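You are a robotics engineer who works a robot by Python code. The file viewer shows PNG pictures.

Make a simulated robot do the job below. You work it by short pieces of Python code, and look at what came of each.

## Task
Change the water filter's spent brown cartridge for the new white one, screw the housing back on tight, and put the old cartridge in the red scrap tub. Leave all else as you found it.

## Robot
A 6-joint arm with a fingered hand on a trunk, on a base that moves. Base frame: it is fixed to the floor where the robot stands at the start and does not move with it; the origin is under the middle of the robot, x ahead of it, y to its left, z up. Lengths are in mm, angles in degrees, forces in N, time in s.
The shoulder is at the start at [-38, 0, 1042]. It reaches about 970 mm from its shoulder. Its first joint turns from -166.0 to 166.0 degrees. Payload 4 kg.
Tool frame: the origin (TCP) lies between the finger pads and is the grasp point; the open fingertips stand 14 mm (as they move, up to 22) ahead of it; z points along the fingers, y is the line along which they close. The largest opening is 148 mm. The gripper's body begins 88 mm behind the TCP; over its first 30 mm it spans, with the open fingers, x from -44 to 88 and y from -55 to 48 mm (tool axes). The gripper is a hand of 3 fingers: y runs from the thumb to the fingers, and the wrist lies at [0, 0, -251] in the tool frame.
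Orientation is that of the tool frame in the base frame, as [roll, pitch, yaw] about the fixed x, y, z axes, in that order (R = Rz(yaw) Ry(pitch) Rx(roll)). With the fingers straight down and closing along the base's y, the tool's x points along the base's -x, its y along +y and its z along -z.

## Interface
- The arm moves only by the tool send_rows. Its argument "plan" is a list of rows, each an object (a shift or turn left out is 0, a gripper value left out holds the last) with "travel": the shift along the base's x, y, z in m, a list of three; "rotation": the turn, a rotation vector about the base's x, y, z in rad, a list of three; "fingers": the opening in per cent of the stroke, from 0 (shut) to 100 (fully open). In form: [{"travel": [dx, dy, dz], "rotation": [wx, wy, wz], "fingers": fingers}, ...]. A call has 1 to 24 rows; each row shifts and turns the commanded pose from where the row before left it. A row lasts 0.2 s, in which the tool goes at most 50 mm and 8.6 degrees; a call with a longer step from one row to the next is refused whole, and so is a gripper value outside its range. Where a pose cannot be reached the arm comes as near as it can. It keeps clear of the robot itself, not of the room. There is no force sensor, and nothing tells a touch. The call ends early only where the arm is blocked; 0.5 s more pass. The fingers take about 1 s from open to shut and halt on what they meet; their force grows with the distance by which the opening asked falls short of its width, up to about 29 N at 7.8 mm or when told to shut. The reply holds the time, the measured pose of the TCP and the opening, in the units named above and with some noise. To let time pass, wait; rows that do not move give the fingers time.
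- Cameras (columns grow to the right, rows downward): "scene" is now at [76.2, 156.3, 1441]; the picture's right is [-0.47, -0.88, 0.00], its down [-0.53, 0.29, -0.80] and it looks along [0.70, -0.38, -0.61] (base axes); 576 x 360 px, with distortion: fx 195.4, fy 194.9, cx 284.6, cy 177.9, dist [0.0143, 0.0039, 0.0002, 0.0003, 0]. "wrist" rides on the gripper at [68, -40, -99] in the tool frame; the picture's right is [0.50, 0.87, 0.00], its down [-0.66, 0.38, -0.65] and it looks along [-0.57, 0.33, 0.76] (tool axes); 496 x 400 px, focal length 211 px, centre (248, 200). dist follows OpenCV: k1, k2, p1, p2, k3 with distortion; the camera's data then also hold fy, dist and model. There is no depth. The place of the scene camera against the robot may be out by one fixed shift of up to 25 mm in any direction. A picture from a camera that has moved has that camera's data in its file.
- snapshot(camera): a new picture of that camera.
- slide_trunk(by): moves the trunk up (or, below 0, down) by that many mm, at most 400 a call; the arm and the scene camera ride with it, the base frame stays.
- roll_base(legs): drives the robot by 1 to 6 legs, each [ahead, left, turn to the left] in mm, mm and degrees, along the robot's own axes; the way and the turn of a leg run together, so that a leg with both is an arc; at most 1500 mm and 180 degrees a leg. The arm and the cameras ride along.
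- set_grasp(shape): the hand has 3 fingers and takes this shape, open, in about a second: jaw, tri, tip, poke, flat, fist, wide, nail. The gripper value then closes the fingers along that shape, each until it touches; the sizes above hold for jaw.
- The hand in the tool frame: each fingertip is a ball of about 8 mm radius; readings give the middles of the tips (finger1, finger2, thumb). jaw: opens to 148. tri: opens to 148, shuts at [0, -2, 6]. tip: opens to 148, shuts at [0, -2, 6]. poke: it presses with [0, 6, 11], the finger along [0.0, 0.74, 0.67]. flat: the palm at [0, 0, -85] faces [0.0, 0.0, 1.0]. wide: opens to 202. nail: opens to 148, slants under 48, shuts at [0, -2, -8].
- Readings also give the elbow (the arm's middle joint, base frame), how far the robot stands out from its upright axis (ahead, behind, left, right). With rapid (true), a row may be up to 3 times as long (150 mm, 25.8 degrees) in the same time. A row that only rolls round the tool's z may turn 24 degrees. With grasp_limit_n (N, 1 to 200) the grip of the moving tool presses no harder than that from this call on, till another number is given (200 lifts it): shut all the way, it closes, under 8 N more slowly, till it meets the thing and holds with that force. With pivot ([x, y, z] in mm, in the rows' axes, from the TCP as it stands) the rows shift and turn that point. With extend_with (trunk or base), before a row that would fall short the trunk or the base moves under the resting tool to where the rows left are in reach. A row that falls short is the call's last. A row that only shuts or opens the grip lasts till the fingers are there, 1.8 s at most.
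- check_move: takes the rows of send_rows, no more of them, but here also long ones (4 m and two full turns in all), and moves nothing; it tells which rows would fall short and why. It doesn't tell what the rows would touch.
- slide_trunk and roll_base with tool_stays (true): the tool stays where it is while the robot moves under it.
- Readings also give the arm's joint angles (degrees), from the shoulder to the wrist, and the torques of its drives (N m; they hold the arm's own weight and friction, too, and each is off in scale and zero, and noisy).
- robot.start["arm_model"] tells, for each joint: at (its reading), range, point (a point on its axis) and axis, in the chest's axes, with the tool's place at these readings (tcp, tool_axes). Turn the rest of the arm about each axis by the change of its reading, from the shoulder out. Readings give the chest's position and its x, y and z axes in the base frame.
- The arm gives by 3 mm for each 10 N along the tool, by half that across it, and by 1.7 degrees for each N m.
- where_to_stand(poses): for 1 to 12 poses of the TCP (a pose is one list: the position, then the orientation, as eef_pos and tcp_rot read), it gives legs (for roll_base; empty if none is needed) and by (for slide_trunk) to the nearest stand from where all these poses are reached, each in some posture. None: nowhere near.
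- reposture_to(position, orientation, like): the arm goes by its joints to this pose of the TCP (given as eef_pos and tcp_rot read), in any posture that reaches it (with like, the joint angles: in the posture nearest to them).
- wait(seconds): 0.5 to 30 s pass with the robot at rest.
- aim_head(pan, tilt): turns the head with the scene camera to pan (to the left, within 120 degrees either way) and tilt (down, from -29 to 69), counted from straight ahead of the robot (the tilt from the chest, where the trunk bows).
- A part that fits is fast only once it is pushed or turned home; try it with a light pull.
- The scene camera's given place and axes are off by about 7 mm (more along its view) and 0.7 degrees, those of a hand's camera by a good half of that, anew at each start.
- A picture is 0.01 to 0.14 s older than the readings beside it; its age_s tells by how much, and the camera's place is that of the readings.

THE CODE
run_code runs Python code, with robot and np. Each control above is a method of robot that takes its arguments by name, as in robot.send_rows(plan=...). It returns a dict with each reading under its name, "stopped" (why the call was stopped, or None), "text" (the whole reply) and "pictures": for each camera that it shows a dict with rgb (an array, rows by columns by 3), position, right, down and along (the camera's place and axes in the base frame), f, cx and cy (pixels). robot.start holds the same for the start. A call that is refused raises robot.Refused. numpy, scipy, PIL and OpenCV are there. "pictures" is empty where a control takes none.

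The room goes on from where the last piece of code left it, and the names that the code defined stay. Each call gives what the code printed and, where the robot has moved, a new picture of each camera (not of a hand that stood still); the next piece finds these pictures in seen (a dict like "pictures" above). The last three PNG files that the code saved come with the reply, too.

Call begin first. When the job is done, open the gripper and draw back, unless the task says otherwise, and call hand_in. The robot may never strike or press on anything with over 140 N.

Request:
begin()

```text
The code runs in /workdir/runs/start0.
time: 0.0
eef_pos: [156.1, -385.6, 1087.7]
tcp_rot: [-179.9, 0.1, 179.9]
width: 147.9
shape: jaw
fingertips: [[70.6, 41.5, 6.4], [-71.0, 40.7, 5.1], [-0.1, -82.5, 6.1]]
joint angles: [70.4, 4.1, 0.0, 99.5, 10.3, 73.2, -163.1]
joint torques: [2.52, -12.16, -0.77, -6.6, 0.05, -0.06, -0.05]
elbow: [50.6, -61.3, 1404.0]
trunk travel left (down, up): [-194.0, 123.0]
robot x, y, heading: [-1.8, -2.0, -0.2]
stands out: [260.0, 310.0, 363.0, 476.0]
chest position: [-67.0, 0.6, 1047.6]
chest axes: [[0.9834, 0.0, -0.1812], [0.0, 1.0, 0.0], [0.1812, 0.0, 0.9834]]
head pan, tilt: [-28.3, 37.3]
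at 0 s; pictures: scene, wrist
```

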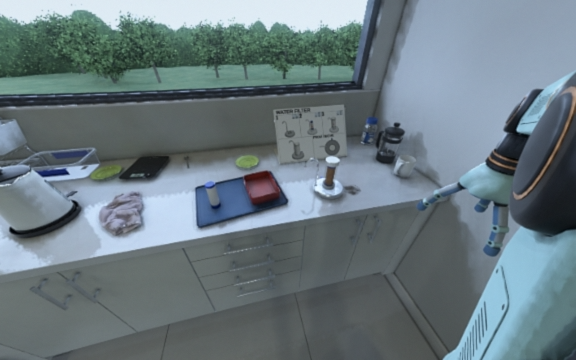

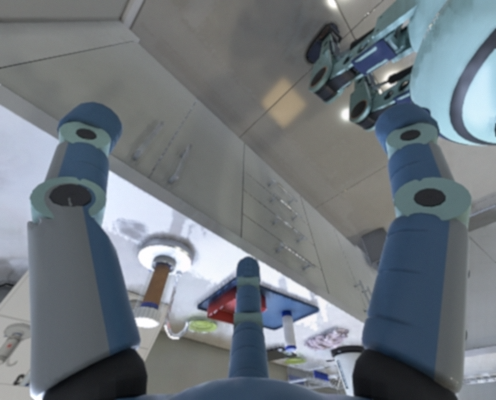

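```python
import numpy as np, cv2
from PIL import Image
s=robot.start
for k,v in s.items():
    if k not in('pictures',): print(k, v)
for c,p in s['pictures'].items():
    print(c,{k:(v if k!='rgb' else v.shape) for k,v in p.items()})
im=s['pictures']['scene']['rgb']
Image.fromarray(im[90:240,180:440]).resize((1300,750),Image.BICUBIC).save('a.png')
print([m for m in dir(robot) if not m.startswith('_')])
```

```text
stopped None
text time: 0.0
eef_pos: [156.1, -385.6, 1087.7]
tcp_rot: [-179.9, 0.1, 179.9]
width: 147.9
shape: jaw
fingertips: [[70.6, 41.5, 6.4], [-71.0, 40.7, 5.1], [-0.1, -82.5, 6.1]]
joint angles: [70.4, 4.1, 0.0, 99.5, 10.3, 73.2, -163.1]
joint torques: [2.52, -12.16, -0.77, -6.6, 0.05, -0.06, -0.05]
elbow: [50.6, -61.3, 1404.0]
trunk travel left (down, up): [-194.0, 123.0]
robot x, y, heading: [-1.8, -2.0, -0.2]
stands out: [260.0, 310.0, 363.0, 476.0]
chest position: [-67.0, 0.6, 1047.6]
chest axes: [[0.9834, 0.0, -0.1812], [0.0, 1.0, 0.0], [0.1812, 0.0, 0.9834]]
head pan, tilt: [-28.3, 37.3]
time 0.0
eef_pos [156.1, -385.6, 1087.7]
tcp_rot [-179.9, 0.1, 179.9]
width 147.9
shape jaw
fingertips [[70.6, 41.5, 6.4], [-71.0, 40.7, 5.1], [-0.1, -82.5, 6.1]]
joint angles [70.4, 4.1, 0.0, 99.5, 10.3, 73.2, -163.1]
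joint torques [2.52, -12.16, -0.77, -6.6, 0.05, -0.06, -0.05]
elbow [50.6, -61.3, 1404.0]
trunk travel left (down, up) [-194.0, 123.0]
robot x, y, heading [-1.8, -2.0, -0.2]
stands out [260.0, 310.0, 363.0, 476.0]
chest position [-67.0, 0.6, 1047.6]
chest axes [[0.9834, 0.0, -0.1812], [0.0, 1.0, 0.0], [0.1812, 0.0, 0.9834]]
head pan, tilt [-28.3, 37.3]
arm_model {'at': [70.35, 4.06, 0.0, 99.47, 10.27, 73.18, -163.06], 'range': [[-164.0, 164.0], [-84.0, 118.0], [0.0, 0.0], [2.0, 147.0], [-164.0, 164.0], [-115.0, 115.0], [-172.0, 172.0]], 'point': [[30.0, 0.0, -167.5], [30.0, 0.0, 0.0], [32.7, -7.5, 112.0], [51.7, -60.7, 370.8], [90.8, -170.3, 381.9], [167.6, -385.5, 326.9], [180.3, -385.5, 258.0]], 'axis': [[0.0, 0.0, -1.0], [0.9418, 0.3362, 0.0], [0.0, 0.0, 0.0], [0.9418, 0.3362, 0.0], [0.3269, -0.9156, -0.2339], [0.9407, 0.2916, 0.1733], [0.1812, -0.0001, -0.9834]], 'slides': [False, False, False, False, False, False, False], 'tcp': [213.1, -385.5, 80.4], 'tool_axes': [[-0.9834, -0.0002, -0.1812], [-0.0002, 1.0, -0.0001], [0.1812, -0.0001, -0.9834]]}
scene {'position': array([  76.2,  156.3, 1441. ]), 'right': array([-0.4744, -0.8803,  0.    ]), 'down': array([-0.5331,  0.2873, -0.7957]), 'along': array([ 0.7005, -0.3775, -0.6056]), 'f': 195.4, 'cx': 284.6, 'cy': 177.9, 'fy': 194.9, 'dist': array([0.0143, 0.0039, 0.0002, 0.0003, 0.    ]), 'model': 'radial', 'age_s': 0.031, 'rgb': (360, 576, 3)}
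wrist {'position': array([  87.6, -425.2, 1186. ]), 'right': array([-4.995e-01,  8.663e-01, -6.000e-04]), 'down': array([0.6554, 0.3783, 0.6537]), 'along': array([ 0.5666,  0.3262, -0.7568]), 'f': 211.2, 'cx': 248.0, 'cy': 200.0, 'age_s': 0.035, 'rgb': (400, 496, 3)}
['Refused', 'start']
at 0 s; pictures: a.png
```

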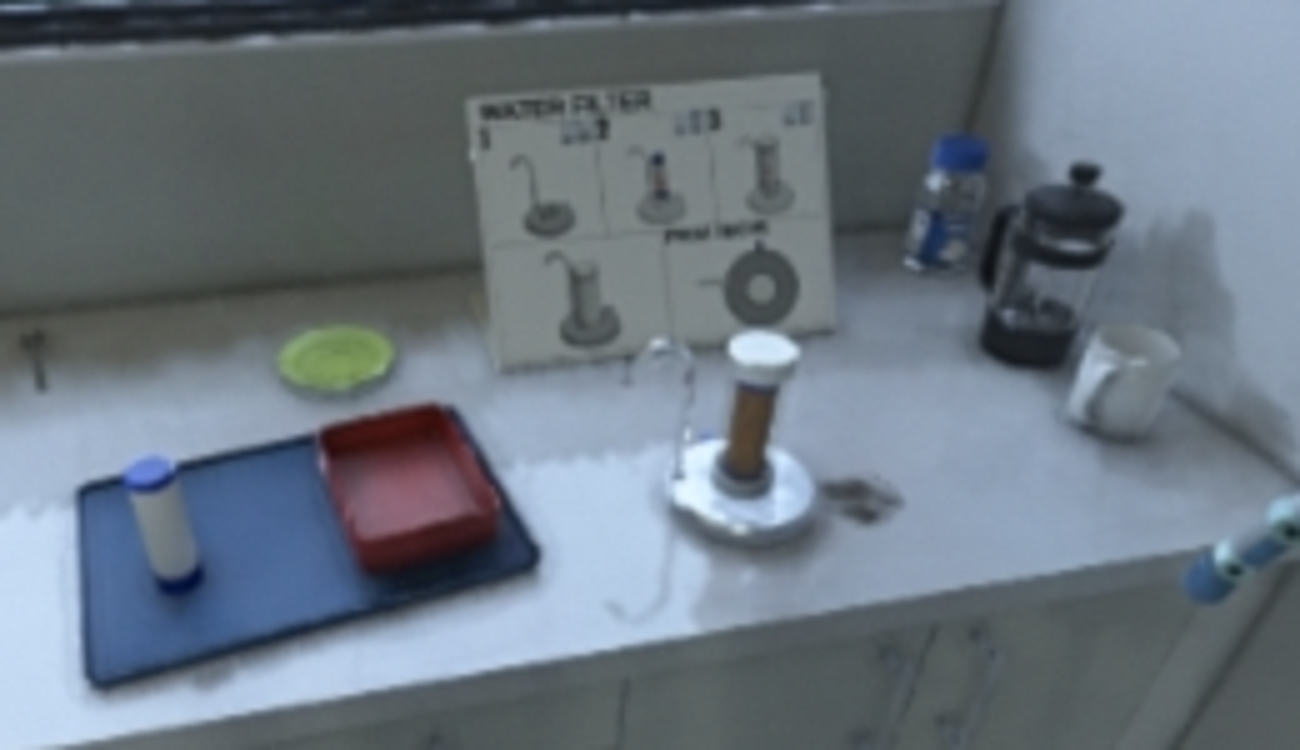

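```python
from scipy.spatial.transform import Rotation as Rot
def ray(p,u,v):
    K=np.array([[p['f'],0,p['cx']],[0,p.get('fy',p['f']),p['cy']],[0,0,1.]])
    d=np.array(p.get('dist',np.zeros(5)),float)
    x,y=cv2.undistortPoints(np.array([[[u,v]]],float),K,d)[0,0]
    r=x*np.array(p['right'])+y*np.array(p['down'])+np.array(p['along'])
    return np.array(p['position'],float),r/np.linalg.norm(r)
def proj(p,X):
    X=np.atleast_2d(np.array(X,float))-p['position']
    c=np.stack([X@p['right'],X@p['down'],X@p['along']],1)
    K=np.array([[p['f'],0,p['cx']],[0,p.get('fy',p['f']),p['cy']],[0,0,1.]])
    d=np.array(p.get('dist',np.zeros(5)),float)
    return cv2.projectPoints(c,np.zeros(3),np.zeros(3),K,d)[0][:,0]
def tri(obs):
    A=np.zeros((3,3));b=np.zeros(3);rs=[]
    for p,u,v in obs:
        o,r=ray(p,u,v);M=np.eye(3)-np.outer(r,r);A+=M;b+=M@o;rs.append((o,M))
    X=np.linalg.solve(A,b)
    return X.round(1),[round(float(np.linalg.norm(M@(X-o))),1) for o,M in rs]
def onz(p,u,v,z):
    o,r=ray(p,u,v);return (o+r*(z-o[2])/r[2]).round(1)
def crop(p,box,s,name):
    x0,y0,x1,y1=box
    im=p['rgb'] if isinstance(p,dict) else p
    Image.fromarray(im[y0:y1,x0:x1]).resize((int((x1-x0)*s),int((y1-y0)*s)),Image.BICUBIC).save(name)
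S0=s['pictures']['scene'];W0=s['pictures']['wrist']
print('cap',tri([(S0,332.5,160),(W0,145,319)]))
print('base',tri([(S0,328.5,187),(W0,165,258)]))
print('new top',tri([(S0,210,184.5),(W0,290,352)]))
print('new bot',tri([(S0,215.5,205),(W0,287,313)]))
print('plate',tri([(S0,247,161.5),(W0,202,326)]))
for z in (850,900):
  for n,(u,v) in dict(e1=(0,277),e2=(200,240),e3=(420,201),wall=(440,187),back=(277,144),back2=(180,153),card1=(280,164),card2=(347,156)).items():
    print(z,n,onz(S0,u,v,z))
print('floor',onz(S0,213,312,0),onz(S0,388,274,0),onz(S0,440,350,0))
crop(W0,(100,200,380,400),4,'a.png')
```

```text
cap (array([ 611.7, -368.5, 1003. ]), [11.0, 11.0])
base (array([ 611.5, -370.4,  852.5]), [11.8, 11.8])
new top (array([742.5, 125.6, 971.4]), [16.1, 16.1])
new bot (array([743.2, 130.6, 852.3]), [10.0, 10.0])
plate (array([1005. , -105.5,  857.6]), [13.5, 13.5])
850 e1 [733.  743.6 850. ]
850 e2 [583.1 220.5 850. ]
850 e3 [ 339.9 -645.7  850. ]
850 wall [ 354.8 -816.   850. ]
850 back [1102.8 -341.1  850. ]
850 back2 [1273.  221.  850.]
850 card1 [ 883.5 -249.9  850. ]
850 card2 [ 773.4 -633.8  850. ]
900 e1 [677.4 693.9 900. ]
900 e2 [540.2 215.1 900. ]
900 e3 [ 317.6 -577.8  900. ]
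900 wall [ 331.3 -733.8  900. ]
900 back [1016. -299.  900.]
900 back2 [1171.7  215.6  900. ]
900 card1 [ 815.2 -215.6  900. ]
900 card2 [ 714.4 -567.   900. ]
floor [716.1 329.3  -0. ] [ 353.4 -856.2    0. ] [ -63.4 -751.     0. ]
at 0 s; pictures: a.png
```

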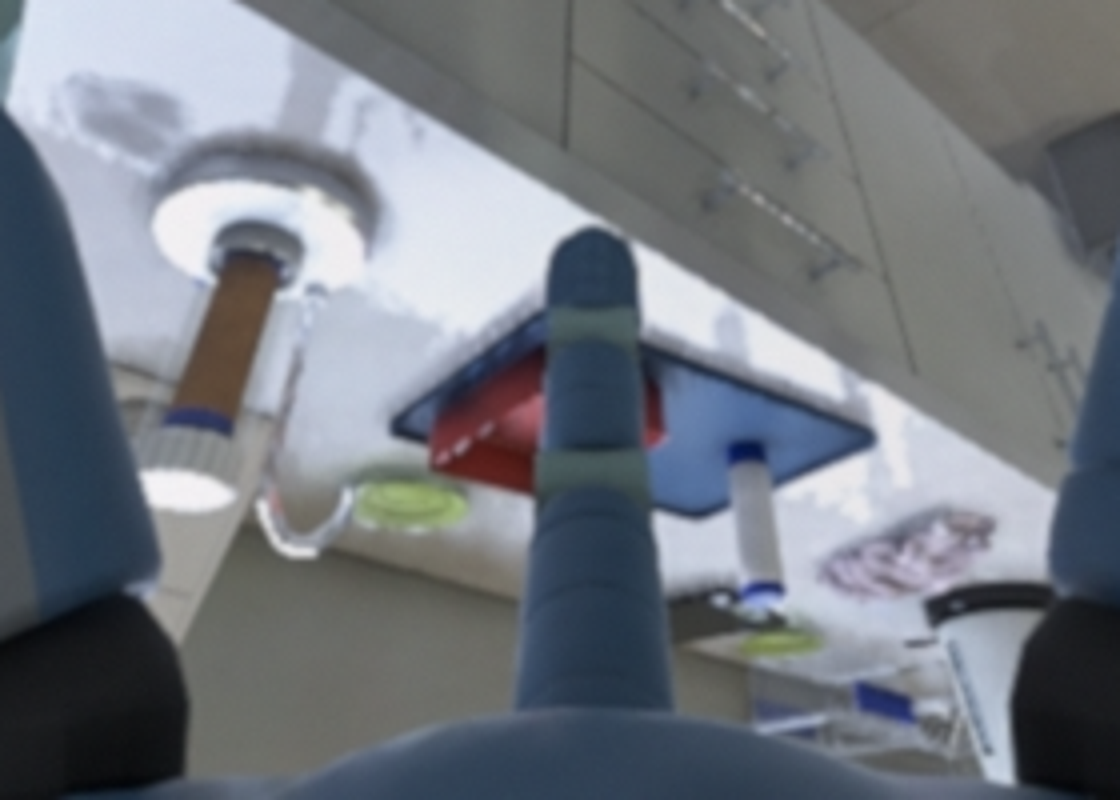

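```python
ims=[]
for pan,tilt in [(-90,40),(60,45),(-10,65),(-35,30)]:
    r=robot.aim_head(pan=pan,tilt=tilt)
    print(r['text'][:60], list(r['pictures'].keys()))
    r2=robot.snapshot(camera='scene')
    ims.append(r2['pictures']['scene'])
S1=ims[-1]
big=np.vstack([np.hstack([ims[0]['rgb'],ims[1]['rgb']]),np.hstack([ims[2]['rgb'],ims[3]['rgb']])])
Image.fromarray(big).save('a.png')
print(r['text']); print(r2['text'])
```

```text
time: 1.7
eef_pos: [156.1, -385.6, 1087.7]
tcp_rot: [-179.9, []
time: 4.5
eef_pos: [156.1, -385.6, 1087.7]
tcp_rot: [-179.9, []
time: 6.3
eef_pos: [156.1, -385.6, 1087.7]
tcp_rot: [-179.9, []
time: 7.7
eef_pos: [156.1, -385.6, 1087.7]
tcp_rot: [-179.9, []
time: 7.7
eef_pos: [156.1, -385.6, 1087.7]
tcp_rot: [-179.9, 0.1, 179.9]
width: 147.9
shape: jaw
fingertips: [[70.6, 41.5, 6.4], [-71.0, 40.7, 5.1], [-0.1, -82.5, 6.1]]
joint angles: [70.4, 4.1, 0.0, 99.5, 10.3, 73.2, -163.1]
joint torques: [2.52, -12.08, -0.41, -6.34, 0.0, -0.12, -0.02]
elbow: [50.6, -61.3, 1404.0]
trunk travel left (down, up): [-194.0, 123.0]
robot x, y, heading: [-1.8, -2.0, -0.2]
stands out: [260.0, 310.0, 368.0, 476.0]
chest position: [-67.0, 0.6, 1047.6]
chest axes: [[0.9834, 0.0, -0.1812], [0.0, 1.0, 0.0], [0.1812, 0.0, 0.9834]]
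head pan, tilt: [-35.0, 30.0]
taken
at 8 s; pictures: scene, wrist, a.png
```

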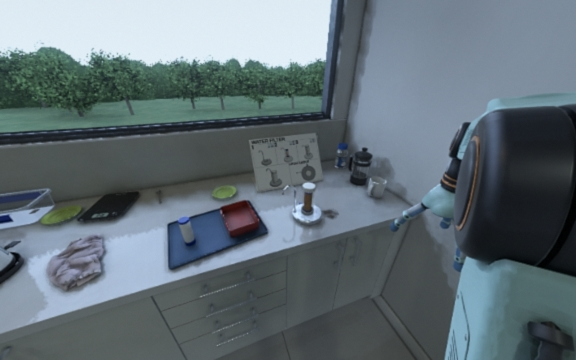

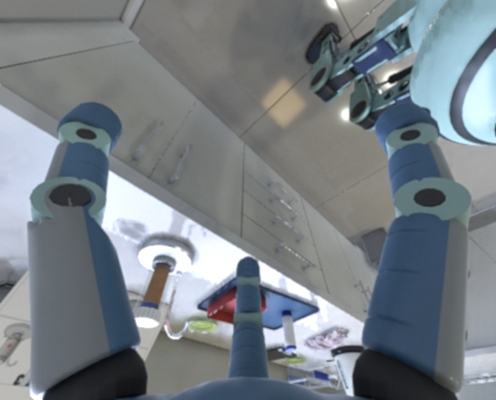

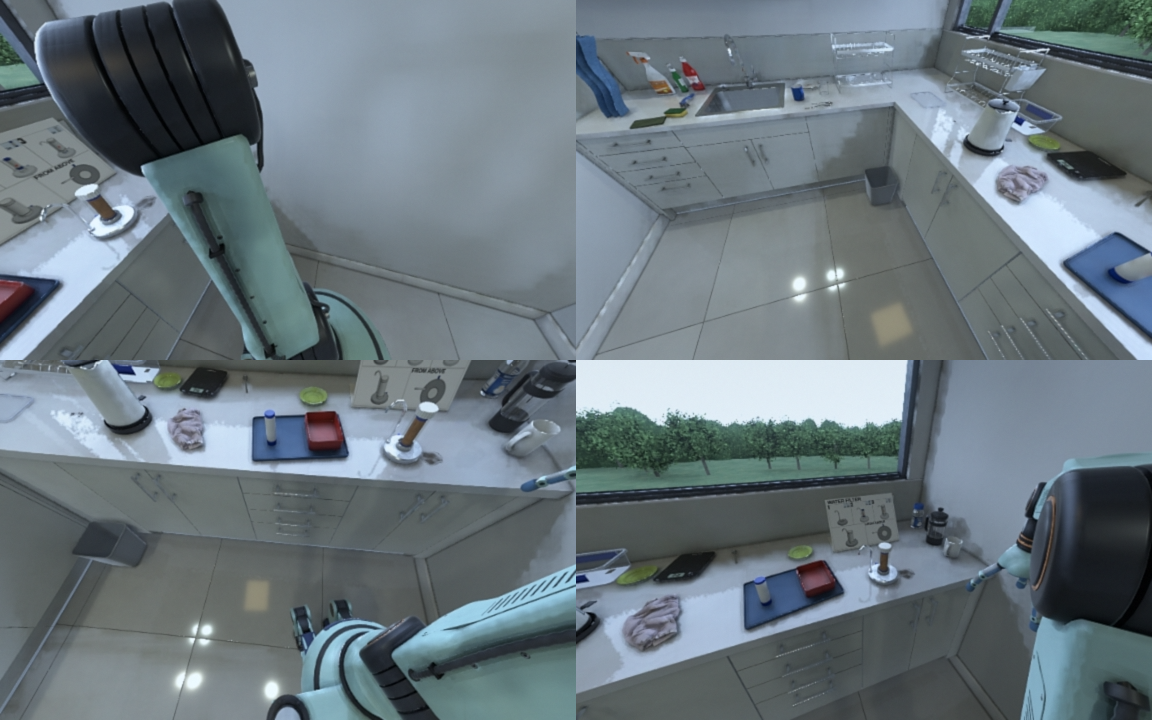

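```python
from scipy.optimize import least_squares
AM=s['arm_model']
def RPY(r): return Rot.from_euler('xyz',r,degrees=True).as_matrix()
def toRPY(R): return Rot.from_matrix(R).as_euler('xyz',degrees=True)
def fk_chest(q):
    R=np.eye(3);t=np.zeros(3);pts=[]
    for i in range(7):
        a=np.array(AM['axis'][i]);p=np.array(AM['point'][i])
        pts.append(R@p+t)
        if np.linalg.norm(a)<.5: continue
        Ri=Rot.from_rotvec(a/np.linalg.norm(a)*np.radians(q[i]-AM['at'][i])).as_matrix()
        t=R@(p-Ri@p)+t;R=R@Ri
    return R@np.array(AM['tcp'])+t, R@np.array(AM['tool_axes']).T, np.array(pts)
def fk(q,st):
    C=np.array(st['chest axes']).T;c=np.array(st['chest position'])
    p,R,pts=fk_chest(q);return C@p+c,C@R,pts@C.T+c
print(fk(s['joint angles'],s))
lo=np.array([r[0] for r in AM['range']]);hi=np.array([r[1] for r in AM['range']])
idx=[0,1,3,4,5,6]
def ik(p,R,st,q0=None):
    q0=np.array(st['joint angles'] if q0 is None else q0,float)
    def f(x):
        q=np.zeros(7);q[idx]=x;pp,RR,_=fk(q,st)
        return np.r_[pp-p,300*Rot.from_matrix(RR@R.T).as_rotvec()]
    o=least_squares(f,np.clip(q0[idx],lo[idx]+.1,hi[idx]-.1),bounds=(lo[idx],hi[idx]))
    q=np.zeros(7);q[idx]=o.x;return q.round(1),round(float(np.linalg.norm(o.fun)),1)
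ST=r2
def Rdown(yaw): return RPY([180,0,yaw])
CAMP=np.array([68,-40,-99.])
R0=RPY(s['tcp_rot'])
CAMR=R0.T@np.stack([W0['right'],W0['down'],W0['along']],1); CAMP=R0.T@(W0['position']-np.array(s['eef_pos']))
print(CAMR,CAMP)
for yaw in range(-180,180,30):
    print(yaw,ik(np.array([611,-369,1000.]),Rdown(yaw),ST,[30,30,0,60,0,80,0]))
print(robot.where_to_stand(poses=[[611,-369,1000,180,0,180],[611,-369,1200,180,0,180],[742,127,950,180,0,180]])['text'])
```

```text
(array([ 156.77532881, -384.84873123, 1087.6417527 ]), array([[-9.99908968e-01,  3.05488981e-04, -3.16227102e-05],
       [ 3.20244713e-04,  9.99999010e-01,  1.35337817e-03],
       [ 3.20361505e-05,  1.39126844e-03, -9.99908089e-01]]), array([[-6.78490000e+01,  6.00000000e-01,  8.77444500e+02],
       [-3.74980000e+01,  6.00000000e-01,  1.04216400e+03],
       [-1.45300834e+01, -6.97601381e+00,  1.15180650e+03],
       [ 5.10558408e+01, -6.03627737e+01,  1.40282620e+03],
       [ 9.14027115e+01, -1.70009547e+02,  1.40653372e+03],
       [ 1.56704338e+02, -3.85213013e+02,  1.33829419e+03],
       [ 1.56706631e+02, -3.85111190e+02,  1.26823676e+03]]))
[[ 0.5010115  -0.65587867 -0.56470808]
 [ 0.86542509  0.37830381  0.32851049]
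 [-0.00178488 -0.65321753  0.75721455]] [ 68.25911066 -39.89120815 -98.349811  ]
Traceback (most recent call last):
  File "code4", line 35, in <module>
    print(yaw,ik(np.array([611,-369,1000.]),Rdown(yaw),ST,[30,30,0,60,0,80,0]))
              ~~^^^^^^^^^^^^^^^^^^^^^^^^^^^^^^^^^^^^^^^^^^^^^^^^^^^^^^^^^^^^^^
  File "code4", line 26, in ik
    o=least_squares(f,np.clip(q0[idx],lo[idx]+.1,hi[idx]-.1),bounds=(lo[idx],hi[idx]))
  File "code4", line 24, in f
    q=np.zeros(7);q[idx]=x;pp,RR,_=fk(q,st)
                                   ~~^^^^^^
  File "code4", line 16, in fk
    C=np.array(st['chest axes']).T;c=np.array(st['chest position'])
               ~~^^^^^^^^^^^^^^
KeyError: 'chest axes'
at 8 s; pictures: none, as the robot has not moved
```

```python
ST=r
print(r2.keys())
for yaw in range(-180,180,30):
    print(yaw,ik(np.array([611,-369,1000.]),Rdown(yaw),ST,[30,30,0,60,0,80,0]),ik(np.array([611,-369,1000.]),Rdown(yaw),ST,[30,-30,0,60,0,80,0]))
print(robot.where_to_stand(poses=[[611,-369,1000,180,0,180],[611,-369,1200,180,0,180],[742,127,950,180,0,180]])['text'])
```

```text
dict_keys(['stopped', 'text', 'taken', 'pictures'])
-180 (array([  31.7,   59.2,    0. ,   12.1,    5.6,   94.9, -120.3]), 39.6) (array([  31.7,   59.2,    0. ,   12.1,    5.6,   94.9, -120.3]), 39.6)
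-150 (array([  31.7,   59.2,    0. ,   12.1,    5.6,   94.9, -150.3]), 39.6) (array([  31.7,   59.2,    0. ,   12.1,    5.6,   94.9, -150.3]), 39.6)
-120 (array([  30. ,   61. ,    0. ,    8.1,    4. ,   96.9, -172. ]), 55.5) (array([  30. ,   61. ,    0. ,    8.1,    4. ,   96.9, -172. ]), 55.5)
-90 (array([ 31.7,  59.2,   0. ,  12.1,   5.6,  94.9, 149.7]), 39.6) (array([ 31.7,  59.2,   0. ,  12.1,   5.6,  94.9, 149.7]), 39.6)
-60 (array([ 31.7,  59.2,   0. ,  12.1,   5.6,  94.9, 119.7]), 39.7) (array([ 31.7,  59.2,   0. ,  12.1,   5.6,  94.9, 119.7]), 39.7)
-30 (array([31.7, 59.2,  0. , 12.1,  5.6, 94.9, 89.7]), 39.7) (array([31.7, 59.2,  0. , 12.1,  5.6, 94.9, 89.7]), 39.7)
0 (array([31.7, 59.2,  0. , 12.1,  5.6, 94.9, 59.7]), 39.6) (array([31.7, 59.2,  0. , 12.1,  5.6, 94.9, 59.7]), 39.6)
30 (array([31.7, 59.2,  0. , 12.1,  5.6, 94.9, 29.7]), 39.6) (array([31.7, 59.2,  0. , 12.1,  5.6, 94.9, 29.7]), 39.6)
60 (array([31.7, 59.2,  0. , 12.1,  5.6, 94.9, -0.3]), 39.6) (array([31.7, 59.2,  0. , 12.1,  5.6, 94.9, -0.3]), 39.6)
90 (array([ 31.7,  59.2,   0. ,  12.1,   5.6,  94.9, -30.3]), 39.6) (array([ 31.7,  59.2,   0. ,  12.1,   5.6,  94.9, -30.3]), 39.6)
120 (array([ 31.7,  59.2,   0. ,  12.1,   5.6,  94.9, -60.3]), 39.5) (array([ 31.7,  59.2,   0. ,  12.1,   5.6,  94.9, -60.3]), 39.5)
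150 (array([ 31.7,  59.2,   0. ,  12.1,   5.6,  94.9, -90.3]), 39.5) (array([ 31.7,  59.2,   0. ,  12.1,   5.6,  94.9, -90.3]), 39.5)
legs: [[225.0, -75.0, 0.0]]
by: 100.0
at 8 s; pictures: scene, wrist
```

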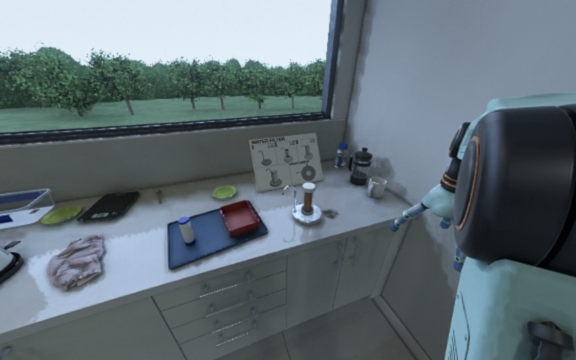

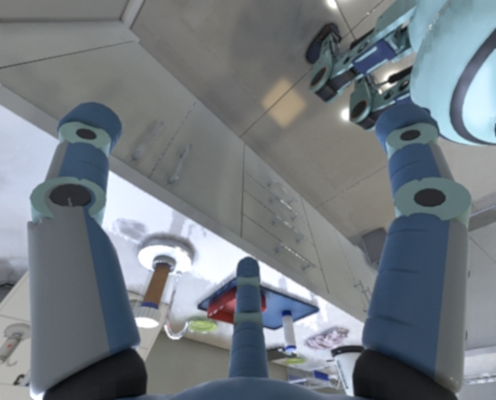

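```python
def show(r,keys=('time','eef_pos','tcp_rot','width','joint angles','joint torques','stopped')):
    print('; '.join(f"{k}: {r.get(k)}" for k in keys))
r=robot.slide_trunk(by=110);print(r['text'])
r=robot.roll_base(legs=[[0,0,-15.6],[160,0,0]]);print(r['text'])
r=robot.aim_head(pan=-20,tilt=45);ST=r
```

```text
time: 9.6
eef_pos: [154.4, -386.0, 1199.4]
tcp_rot: [-179.9, 0.1, 179.9]
width: 147.9
shape: jaw
fingertips: [[70.6, 41.5, 6.4], [-71.0, 40.7, 5.1], [-0.1, -82.5, 6.1]]
joint angles: [69.8, 4.7, 0.0, 101.6, 5.4, 71.8, -161.4]
joint torques: [0.96, -11.71, -0.62, -6.83, 0.04, -0.02, -0.08]
elbow: [46.2, -63.0, 1520.3]
trunk travel left (down, up): [-304.0, 13.0]
robot x, y, heading: [-1.9, -2.0, -0.2]
stands out: [260.0, 260.0, 368.0, 477.0]
chest position: [-45.9, -0.1, 1157.2]
chest axes: [[0.9955, 0.0, -0.0944], [0.0, 1.0, 0.0], [0.0944, 0.0, 0.9955]]
head pan, tilt: [-35.0, 30.0]
time: 12.3
eef_pos: [200.3, -456.2, 1197.8]
tcp_rot: [-180.0, 0.0, 164.5]
width: 147.9
shape: jaw
fingertips: [[70.6, 41.5, 6.4], [-71.0, 40.7, 5.1], [-0.1, -82.5, 6.1]]
joint angles: [69.8, 4.7, 0.0, 101.7, 5.4, 71.8, -161.4]
joint torques: [1.09, -11.47, -0.47, -6.39, -0.11, -0.14, -0.04]
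elbow: [177.7, -116.3, 1520.8]
trunk travel left (down, up): [-302.0, 15.0]
robot x, y, heading: [153.8, -41.8, -15.4]
stands out: [260.0, 260.0, 368.0, 476.0]
chest position: [110.2, -31.3, 1158.6]
chest axes: [[0.9589, -0.2667, -0.0966], [0.268, 0.9634, 0.0], [0.0931, -0.0259, 0.9953]]
head pan, tilt: [-35.0, 30.0]
at 13 s; pictures: scene, wrist
```

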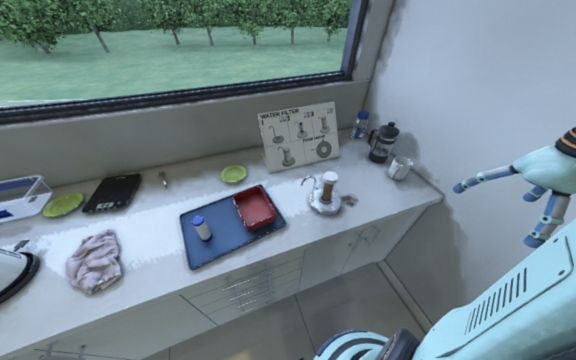

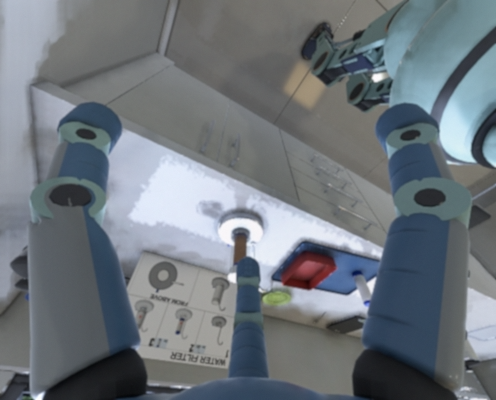

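```python
U_,_,V_=np.linalg.svd(CAMR);CAMR=U_@V_
def pose(st=None):
    st=st or ST
    return np.array(st['eef_pos'],float),RPY(st['tcp_rot'])
def rows_to(p0,R0,p1,R1,step=35,astep=7,fingers=None,nmin=1):
    d=np.array(p1,float)-p0;w=Rot.from_matrix(R1@R0.T).as_rotvec()
    n=int(max(nmin,np.ceil(np.linalg.norm(d)/step),np.ceil(np.degrees(np.linalg.norm(w))/astep)))
    row={'travel':list(d/n/1000),'rotation':list(w/n)}
    if fingers is not None: row['fingers']=fingers
    return [dict(row) for _ in range(n)]
def send(rows,**kw):
    global ST
    for i in range(0,len(rows),24):
        r=robot.send_rows(plan=rows[i:i+24],**kw);ST=r
        if r['stopped']:
            print('STOPPED',r['stopped']);break
    return r
def goto(p,R=None,step=35,astep=7,fingers=None,quiet=False,**kw):
    p0,R0=pose()
    if R is None:R=R0
    r=send(rows_to(p0,R0,p,R,step,astep,fingers),**kw)
    if not quiet:
        p1,R1=pose();print('err',(p1-p).round(1),np.degrees(Rot.from_matrix(R1@R.T).as_rotvec()).round(1),end=' | ');show(r)
    return r
def snap(c='wrist'):
    return robot.snapshot(camera=c)['pictures'][c]
def campose(c,t,downhint=(0,0,1)):
    c=np.array(c,float);a=np.array(t,float)-c;a/=np.linalg.norm(a)
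    d=np.array(downhint,float);d=d-a*(d@a);d/=np.linalg.norm(d);r_=np.cross(d,a)
    R=np.stack([r_,d,a],1)@CAMR.T
    return c-R@CAMP,R
N=np.array([np.cos(np.radians(-15.6)),np.sin(np.radians(-15.6)),0]);T=np.array([-N[1],N[0],0]);Z=np.array([0,0,1.])
p,R=campose((600,-390,1210),(860,-455,1050))
print(p,toRPY(R),ik(p,R,ST))
p0,R0=pose()
print(robot.check_move(plan=rows_to(p0,R0,p,R))['text'])
```

```text
[ 702.90396261 -415.57438827 1141.58929073] [170.63788101  15.8843333  134.57110765] (array([ 21.5,  32.8,   0. ,  66.4,  10.4,  59. , -86.5]), 0.0)
every row is in reach
fingertips at the last pose, as now bent (base frame): [[684.0, -337.0, 1124.0], [780.0, -435.0, 1163.0], [649.0, -475.0, 1124.0]]
at 13 s; pictures: scene, wrist
```

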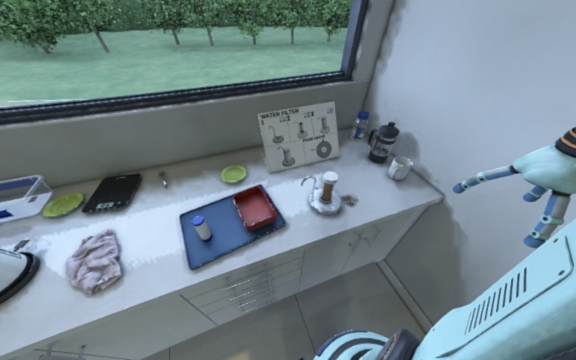

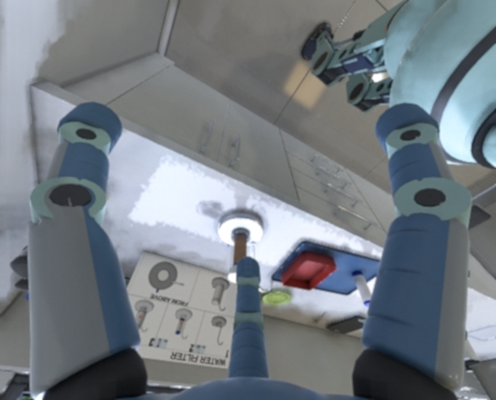

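```python
S2=seen['scene'];W2=seen['wrist']
goto(p-120*N+20*Z,R)
W3=snap();Image.fromarray(W3['rgb'][::-1,::-1]).resize((1240,1000),Image.BICUBIC).save('a.png')
```

```text
err [ 0.2  1.2 -0.2] [ 0.1 -0.1 -0. ] | time: 16.4; eef_pos: [587.5, -382.1, 1161.4]; tcp_rot: [170.5, 15.9, 134.5]; width: 147.9; joint angles: [26.9, 14.4, 0.0, 93.0, 14.0, 51.9, -95.0]; joint torques: [1.43, -16.84, -0.89, -6.33, 0.21, -0.31, -0.09]; stopped: None
at 16 s; pictures: scene, wrist, a.png
```

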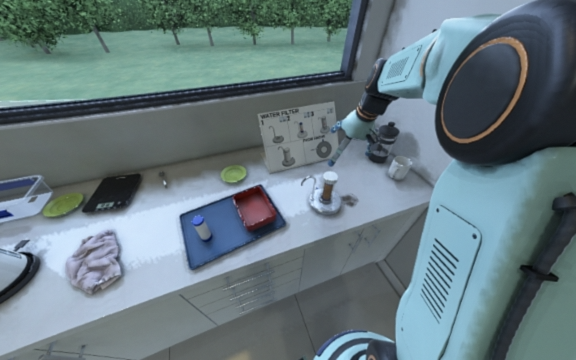

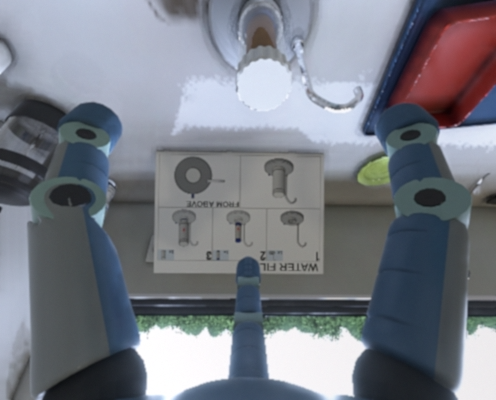

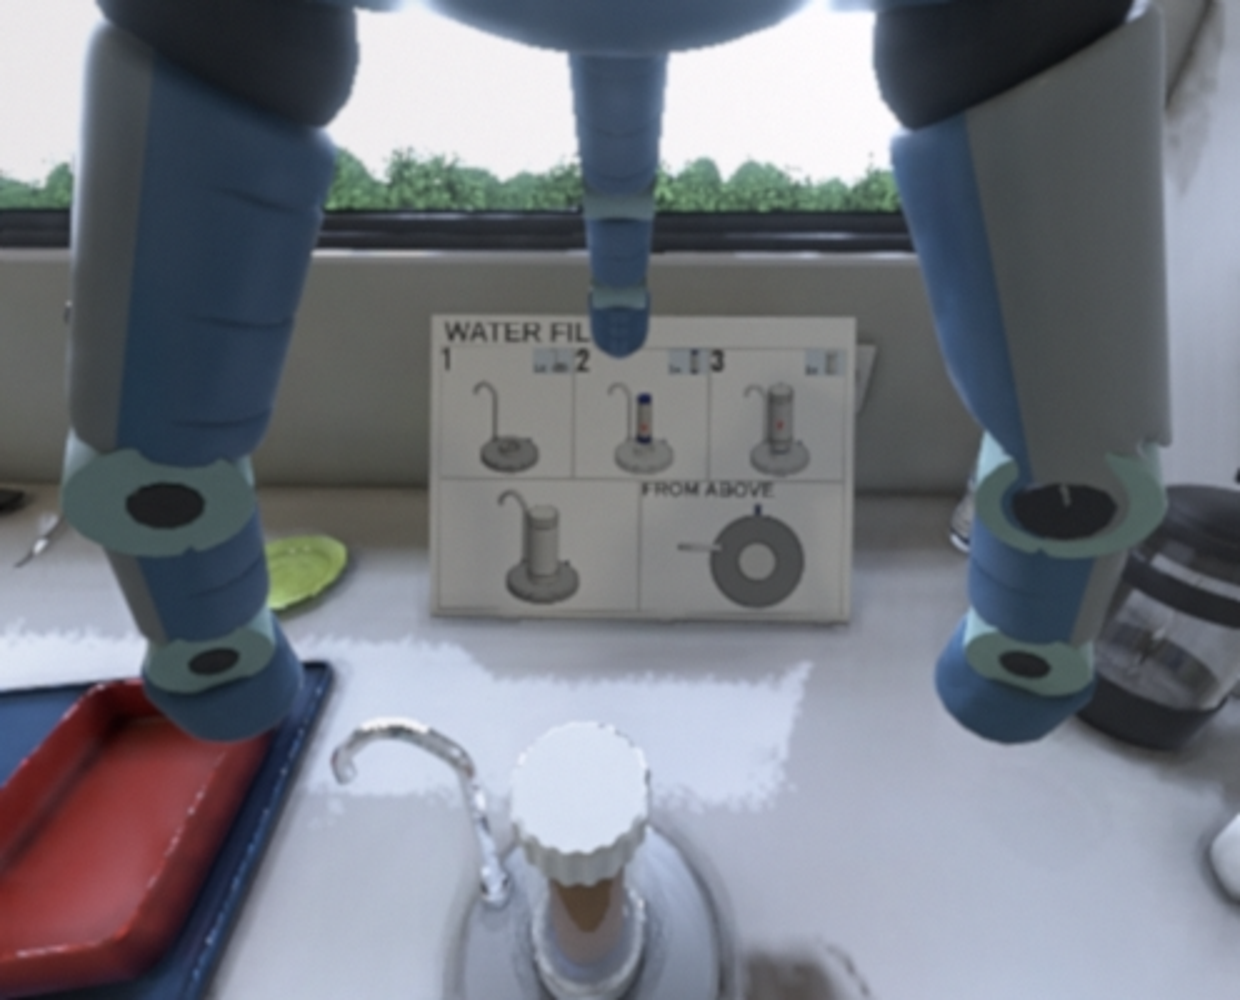

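```python
print('card TL',tri([(S2,258,113),(W3,323.5,273.5)]),'TR',tri([(S2,335,101),(W3,153.5,273)]))
print('card BL',tri([(S2,268,173),(W3,323.5,153)]),'BR',tri([(S2,340,157),(W3,156,151)]))
print('cap',tri([(S2,330.5,176.5),(W3,264,85)]))
goto(p-20*Z,R)
W4=snap();Image.fromarray(W4['rgb'][::-1,::-1]).resize((1240,1000),Image.BICUBIC).save('a.png')
```

```text
card TL (array([1048.3, -303.1, 1111.3]), [11.5, 11.5]) TR (array([ 898.2, -665. , 1125.6]), [10.9, 10.9])
card BL (array([ 937.2, -262.5,  826. ]), [9.6, 9.6]) BR (array([ 824.1, -697. ,  813.7]), [15.8, 15.8])
cap (array([ 622.9, -374.1,  983.2]), [7.2, 7.2])
err [1.2 1.8 1.8] [ 0.  -0.2  0.1] | time: 17.8; eef_pos: [704.1, -413.8, 1123.4]; tcp_rot: [170.5, 16.0, 134.6]; width: 147.9; joint angles: [21.3, 33.3, 0.0, 68.5, 10.7, 56.3, -87.0]; joint torques: [1.6, -22.38, -0.48, -6.56, 0.2, -0.32, -0.06]; stopped: None
at 18 s; pictures: scene, wrist, a.png
```

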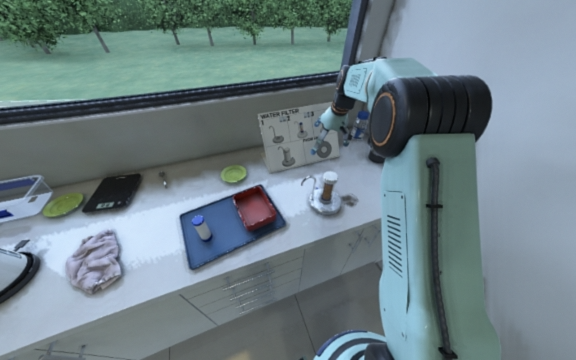

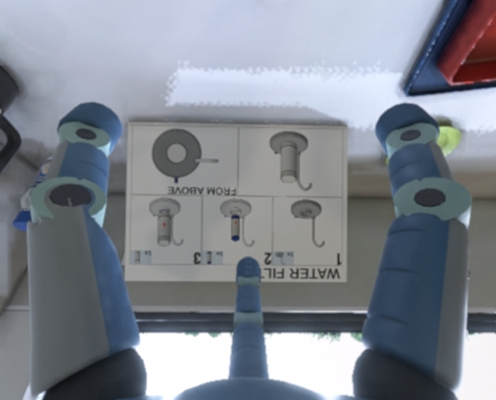

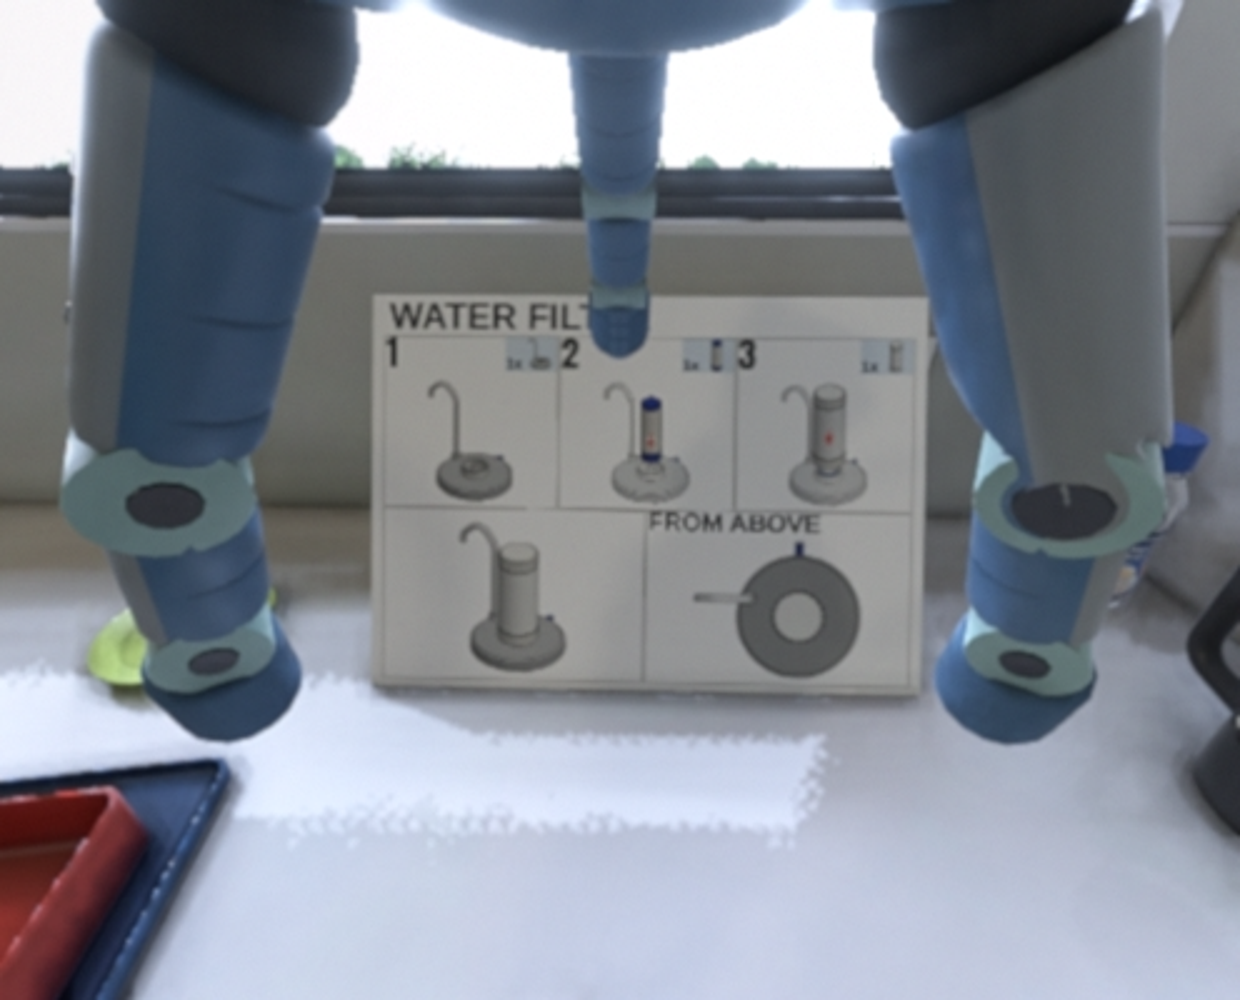

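```python
def avg(c='wrist',n=4):
    ps=[snap(c) for _ in range(n)]
    q=dict(ps[-1]);q['rgb']=np.mean([x['rgb'].astype(float) for x in ps],0).round().astype(np.uint8)
    for k in('position','right','down','along'): q[k]=np.mean([x[k] for x in ps],0)
    return q
goto(p+90*N-55*Z,R)
W5=avg()
im=W5['rgb'][::-1,::-1]
crop(im,(90,70,410,330),4,'a.png')
```

```text
err [ 0.  -2.  -0.9] [0.  0.5 0. ] | time: 18.9; eef_pos: [789.6, -441.8, 1085.7]; tcp_rot: [171.0, 15.5, 134.7]; width: 147.9; joint angles: [18.6, 55.3, 0.0, 32.7, 8.0, 70.0, -81.4]; joint torques: [1.72, -27.48, -0.64, -7.07, 0.13, -0.24, -0.09]; stopped: None
at 19 s; pictures: scene, wrist, a.png
```

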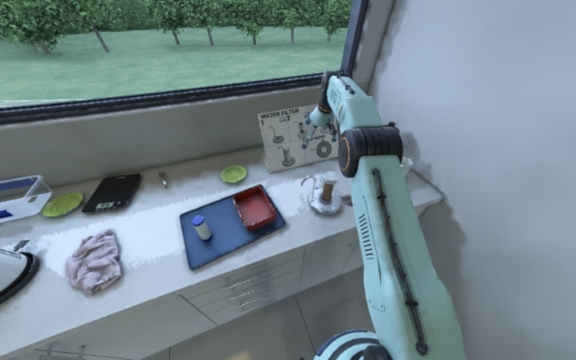

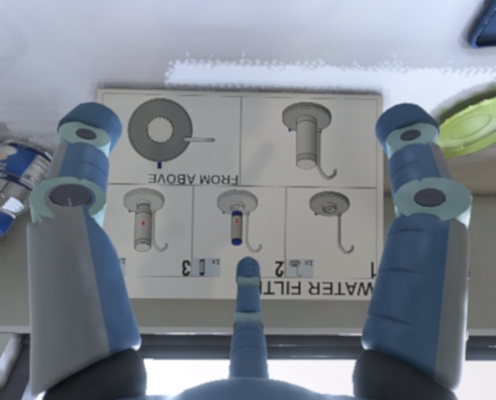

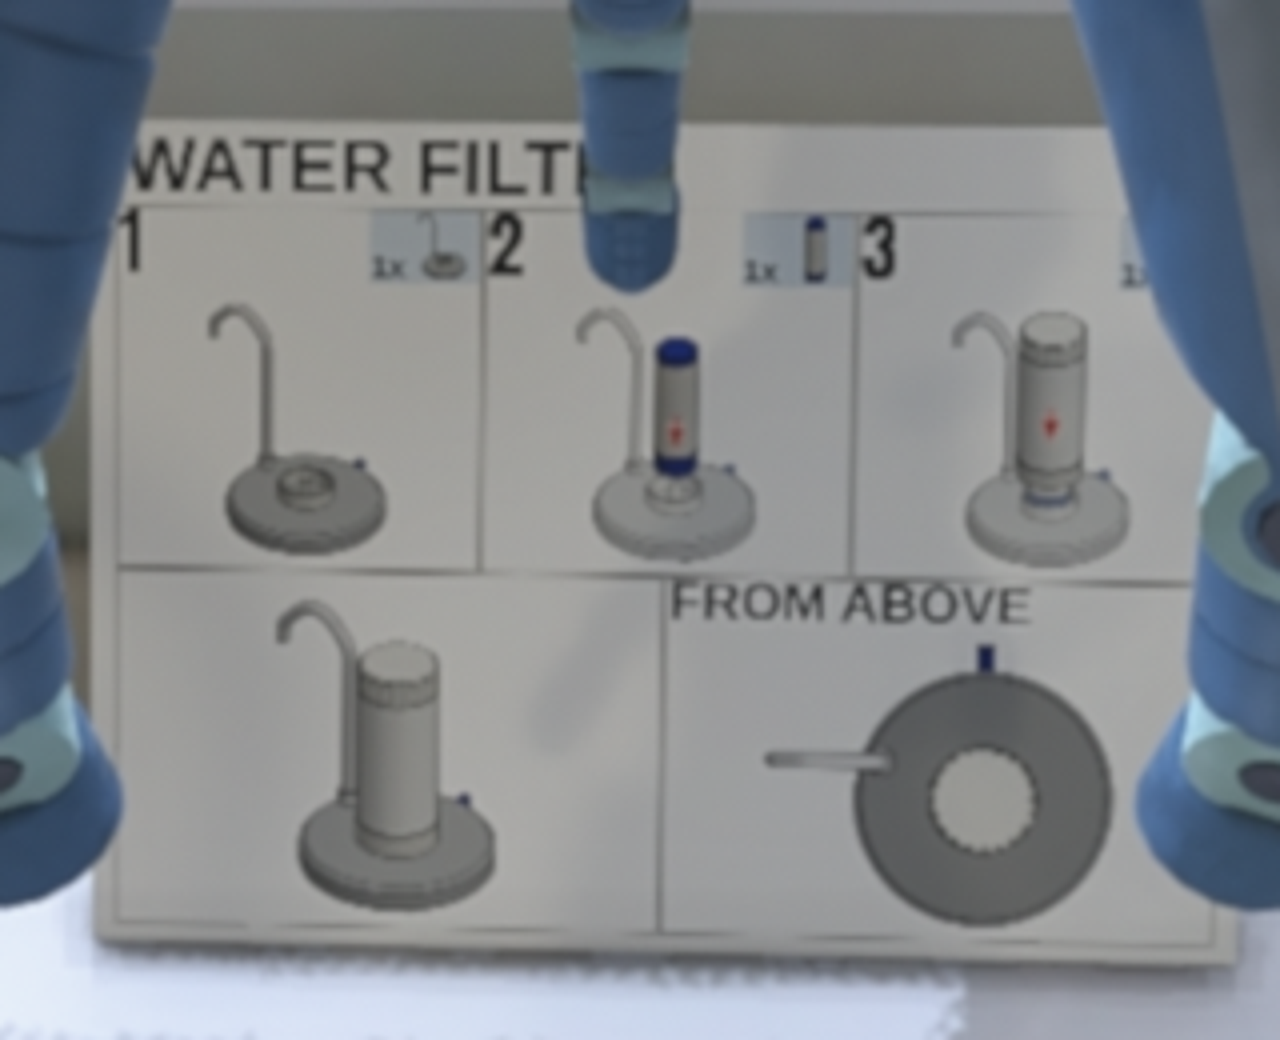

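```python
goto(p-100*N+30*Z,R)
F=np.array([617,-372,0.])
V=[]
def view(c,t,dh=(0,0,1),n=3):
    pp,RR=campose(c,t,dh)
    q,e=ik(pp,RR,ST);print(pp.round(),toRPY(RR).round(),q,e)
    assert e<2
    goto(pp,RR);w=avg(n=n);w['st']=ST;V.append(w);return w
w=view(F-170*N+1180*Z,F+990*Z)
crop(w['rgb'][::-1,::-1],(120,130,380,400),4,'a.png')
```

```text
err [-1.6  2.4 -0.6] [-0.3 -0.2  0.1] | time: 20.6; eef_pos: [605.0, -386.3, 1171.0]; tcp_rot: [170.7, 16.2, 134.7]; width: 147.9; joint angles: [25.9, 16.3, 0.0, 88.3, 12.8, 54.2, -92.9]; joint torques: [0.96, -16.9, -0.92, -7.1, 0.08, -0.2, -0.05]; stopped: None
[ 531. -348. 1083.] [180.   1. 134.] [ 23.9  18.1   0.   98.7   3.   57.2 -85.2] 0.0
err [ 2.4 -5.1  1.3] [ 0.2 -0.2 -0.2] | time: 21.9; eef_pos: [533.5, -353.0, 1084.4]; tcp_rot: [179.3, 1.0, 134.1]; width: 147.9; joint angles: [24.1, 18.6, 0.0, 97.9, 3.4, 57.5, -85.5]; joint torques: [0.51, -16.41, -0.55, -6.14, -0.03, -0.01, -0.03]; stopped: None
at 22 s; pictures: scene, wrist, a.png
```

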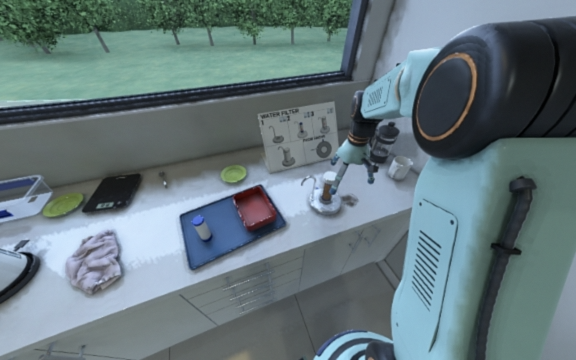

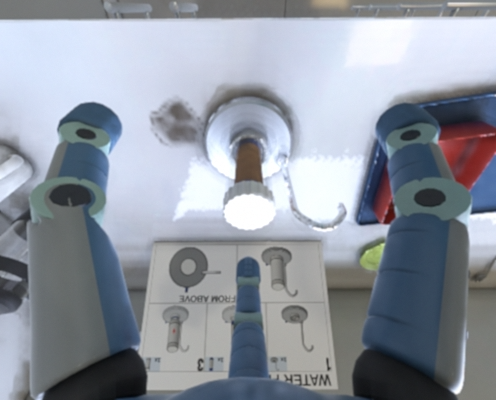

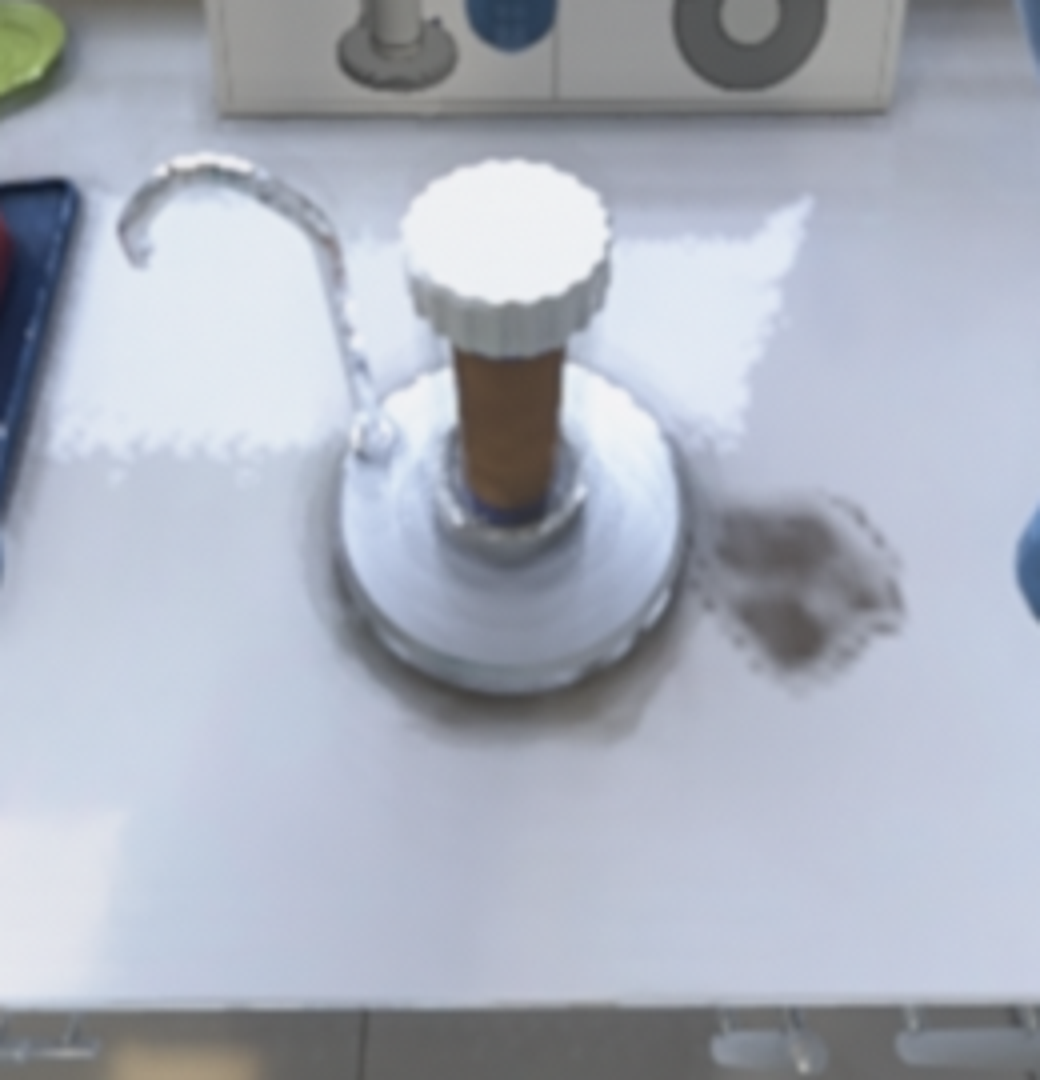

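```python
def rest(t=0.5,quiet=False):
    global ST
    ST=robot.wait(seconds=t)
    if not quiet: show(ST)
    return ST
print(V[0]['position'], pose()[0]+pose()[1]@CAMP)
rest();rest()
r=send([{'travel':[0,0,0]}]);show(r)
r=send([{'travel':[0,0,0]}]);show(r)
print(r['text'])
```

```text
[ 455.1 -329.5 1180.4] [ 455.30871631 -331.35727929 1181.04893065]
time: 22.4; eef_pos: [533.3, -353.0, 1084.2]; tcp_rot: [179.3, 0.9, 134.1]; width: 147.9; joint angles: [24.1, 18.6, 0.0, 97.9, 3.4, 57.5, -85.6]; joint torques: [0.64, -16.81, -0.56, -6.18, 0.03, -0.04, -0.05]; stopped: None
time: 22.9; eef_pos: [533.4, -353.0, 1084.3]; tcp_rot: [179.3, 0.9, 134.1]; width: 147.9; joint angles: [24.1, 18.6, 0.0, 97.9, 3.4, 57.5, -85.6]; joint torques: [1.07, -17.13, -0.8, -6.05, -0.03, -0.05, -0.07]; stopped: None
time: 23.1; eef_pos: [533.4, -353.0, 1084.3]; tcp_rot: [179.3, 0.9, 134.1]; width: 147.9; joint angles: [24.1, 18.6, 0.0, 97.9, 3.4, 57.5, -85.6]; joint torques: [1.15, -17.01, -0.59, -5.85, 0.0, -0.08, -0.04]; stopped: None
time: 23.4; eef_pos: [533.4, -353.0, 1084.3]; tcp_rot: [179.3, 0.9, 134.1]; width: 147.9; joint angles: [24.1, 18.6, 0.0, 97.9, 3.4, 57.5, -85.6]; joint torques: [0.96, -16.92, -0.55, -6.26, 0.03, -0.04, -0.03]; stopped: None
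time: 23.4
eef_pos: [533.4, -353.0, 1084.3]
tcp_rot: [179.3, 0.9, 134.1]
width: 147.9
shape: jaw
fingertips: [[70.6, 41.5, 6.4], [-71.0, 40.7, 5.1], [-0.1, -82.5, 6.1]]
joint angles: [24.1, 18.6, 0.0, 97.9, 3.4, 57.5, -85.6]
joint torques: [0.96, -16.92, -0.55, -6.26, 0.03, -0.04, -0.03]
elbow: [292.8, -144.6, 1482.1]
joints allow a turn about the tool's z of: [250.0, -80.0]
trunk travel left (down, up): [-302.0, 15.0]
robot x, y, heading: [154.2, -42.0, -15.4]
stands out: [541.0, 260.0, 356.0, 279.0]
chest position: [110.1, -29.7, 1157.5]
chest axes: [[0.959, -0.2667, -0.096], [0.268, 0.9634, 0.0], [0.0925, -0.0257, 0.9954]]
head pan, tilt: [-20.0, 45.0]
at 23 s; pictures: scene, wrist
```

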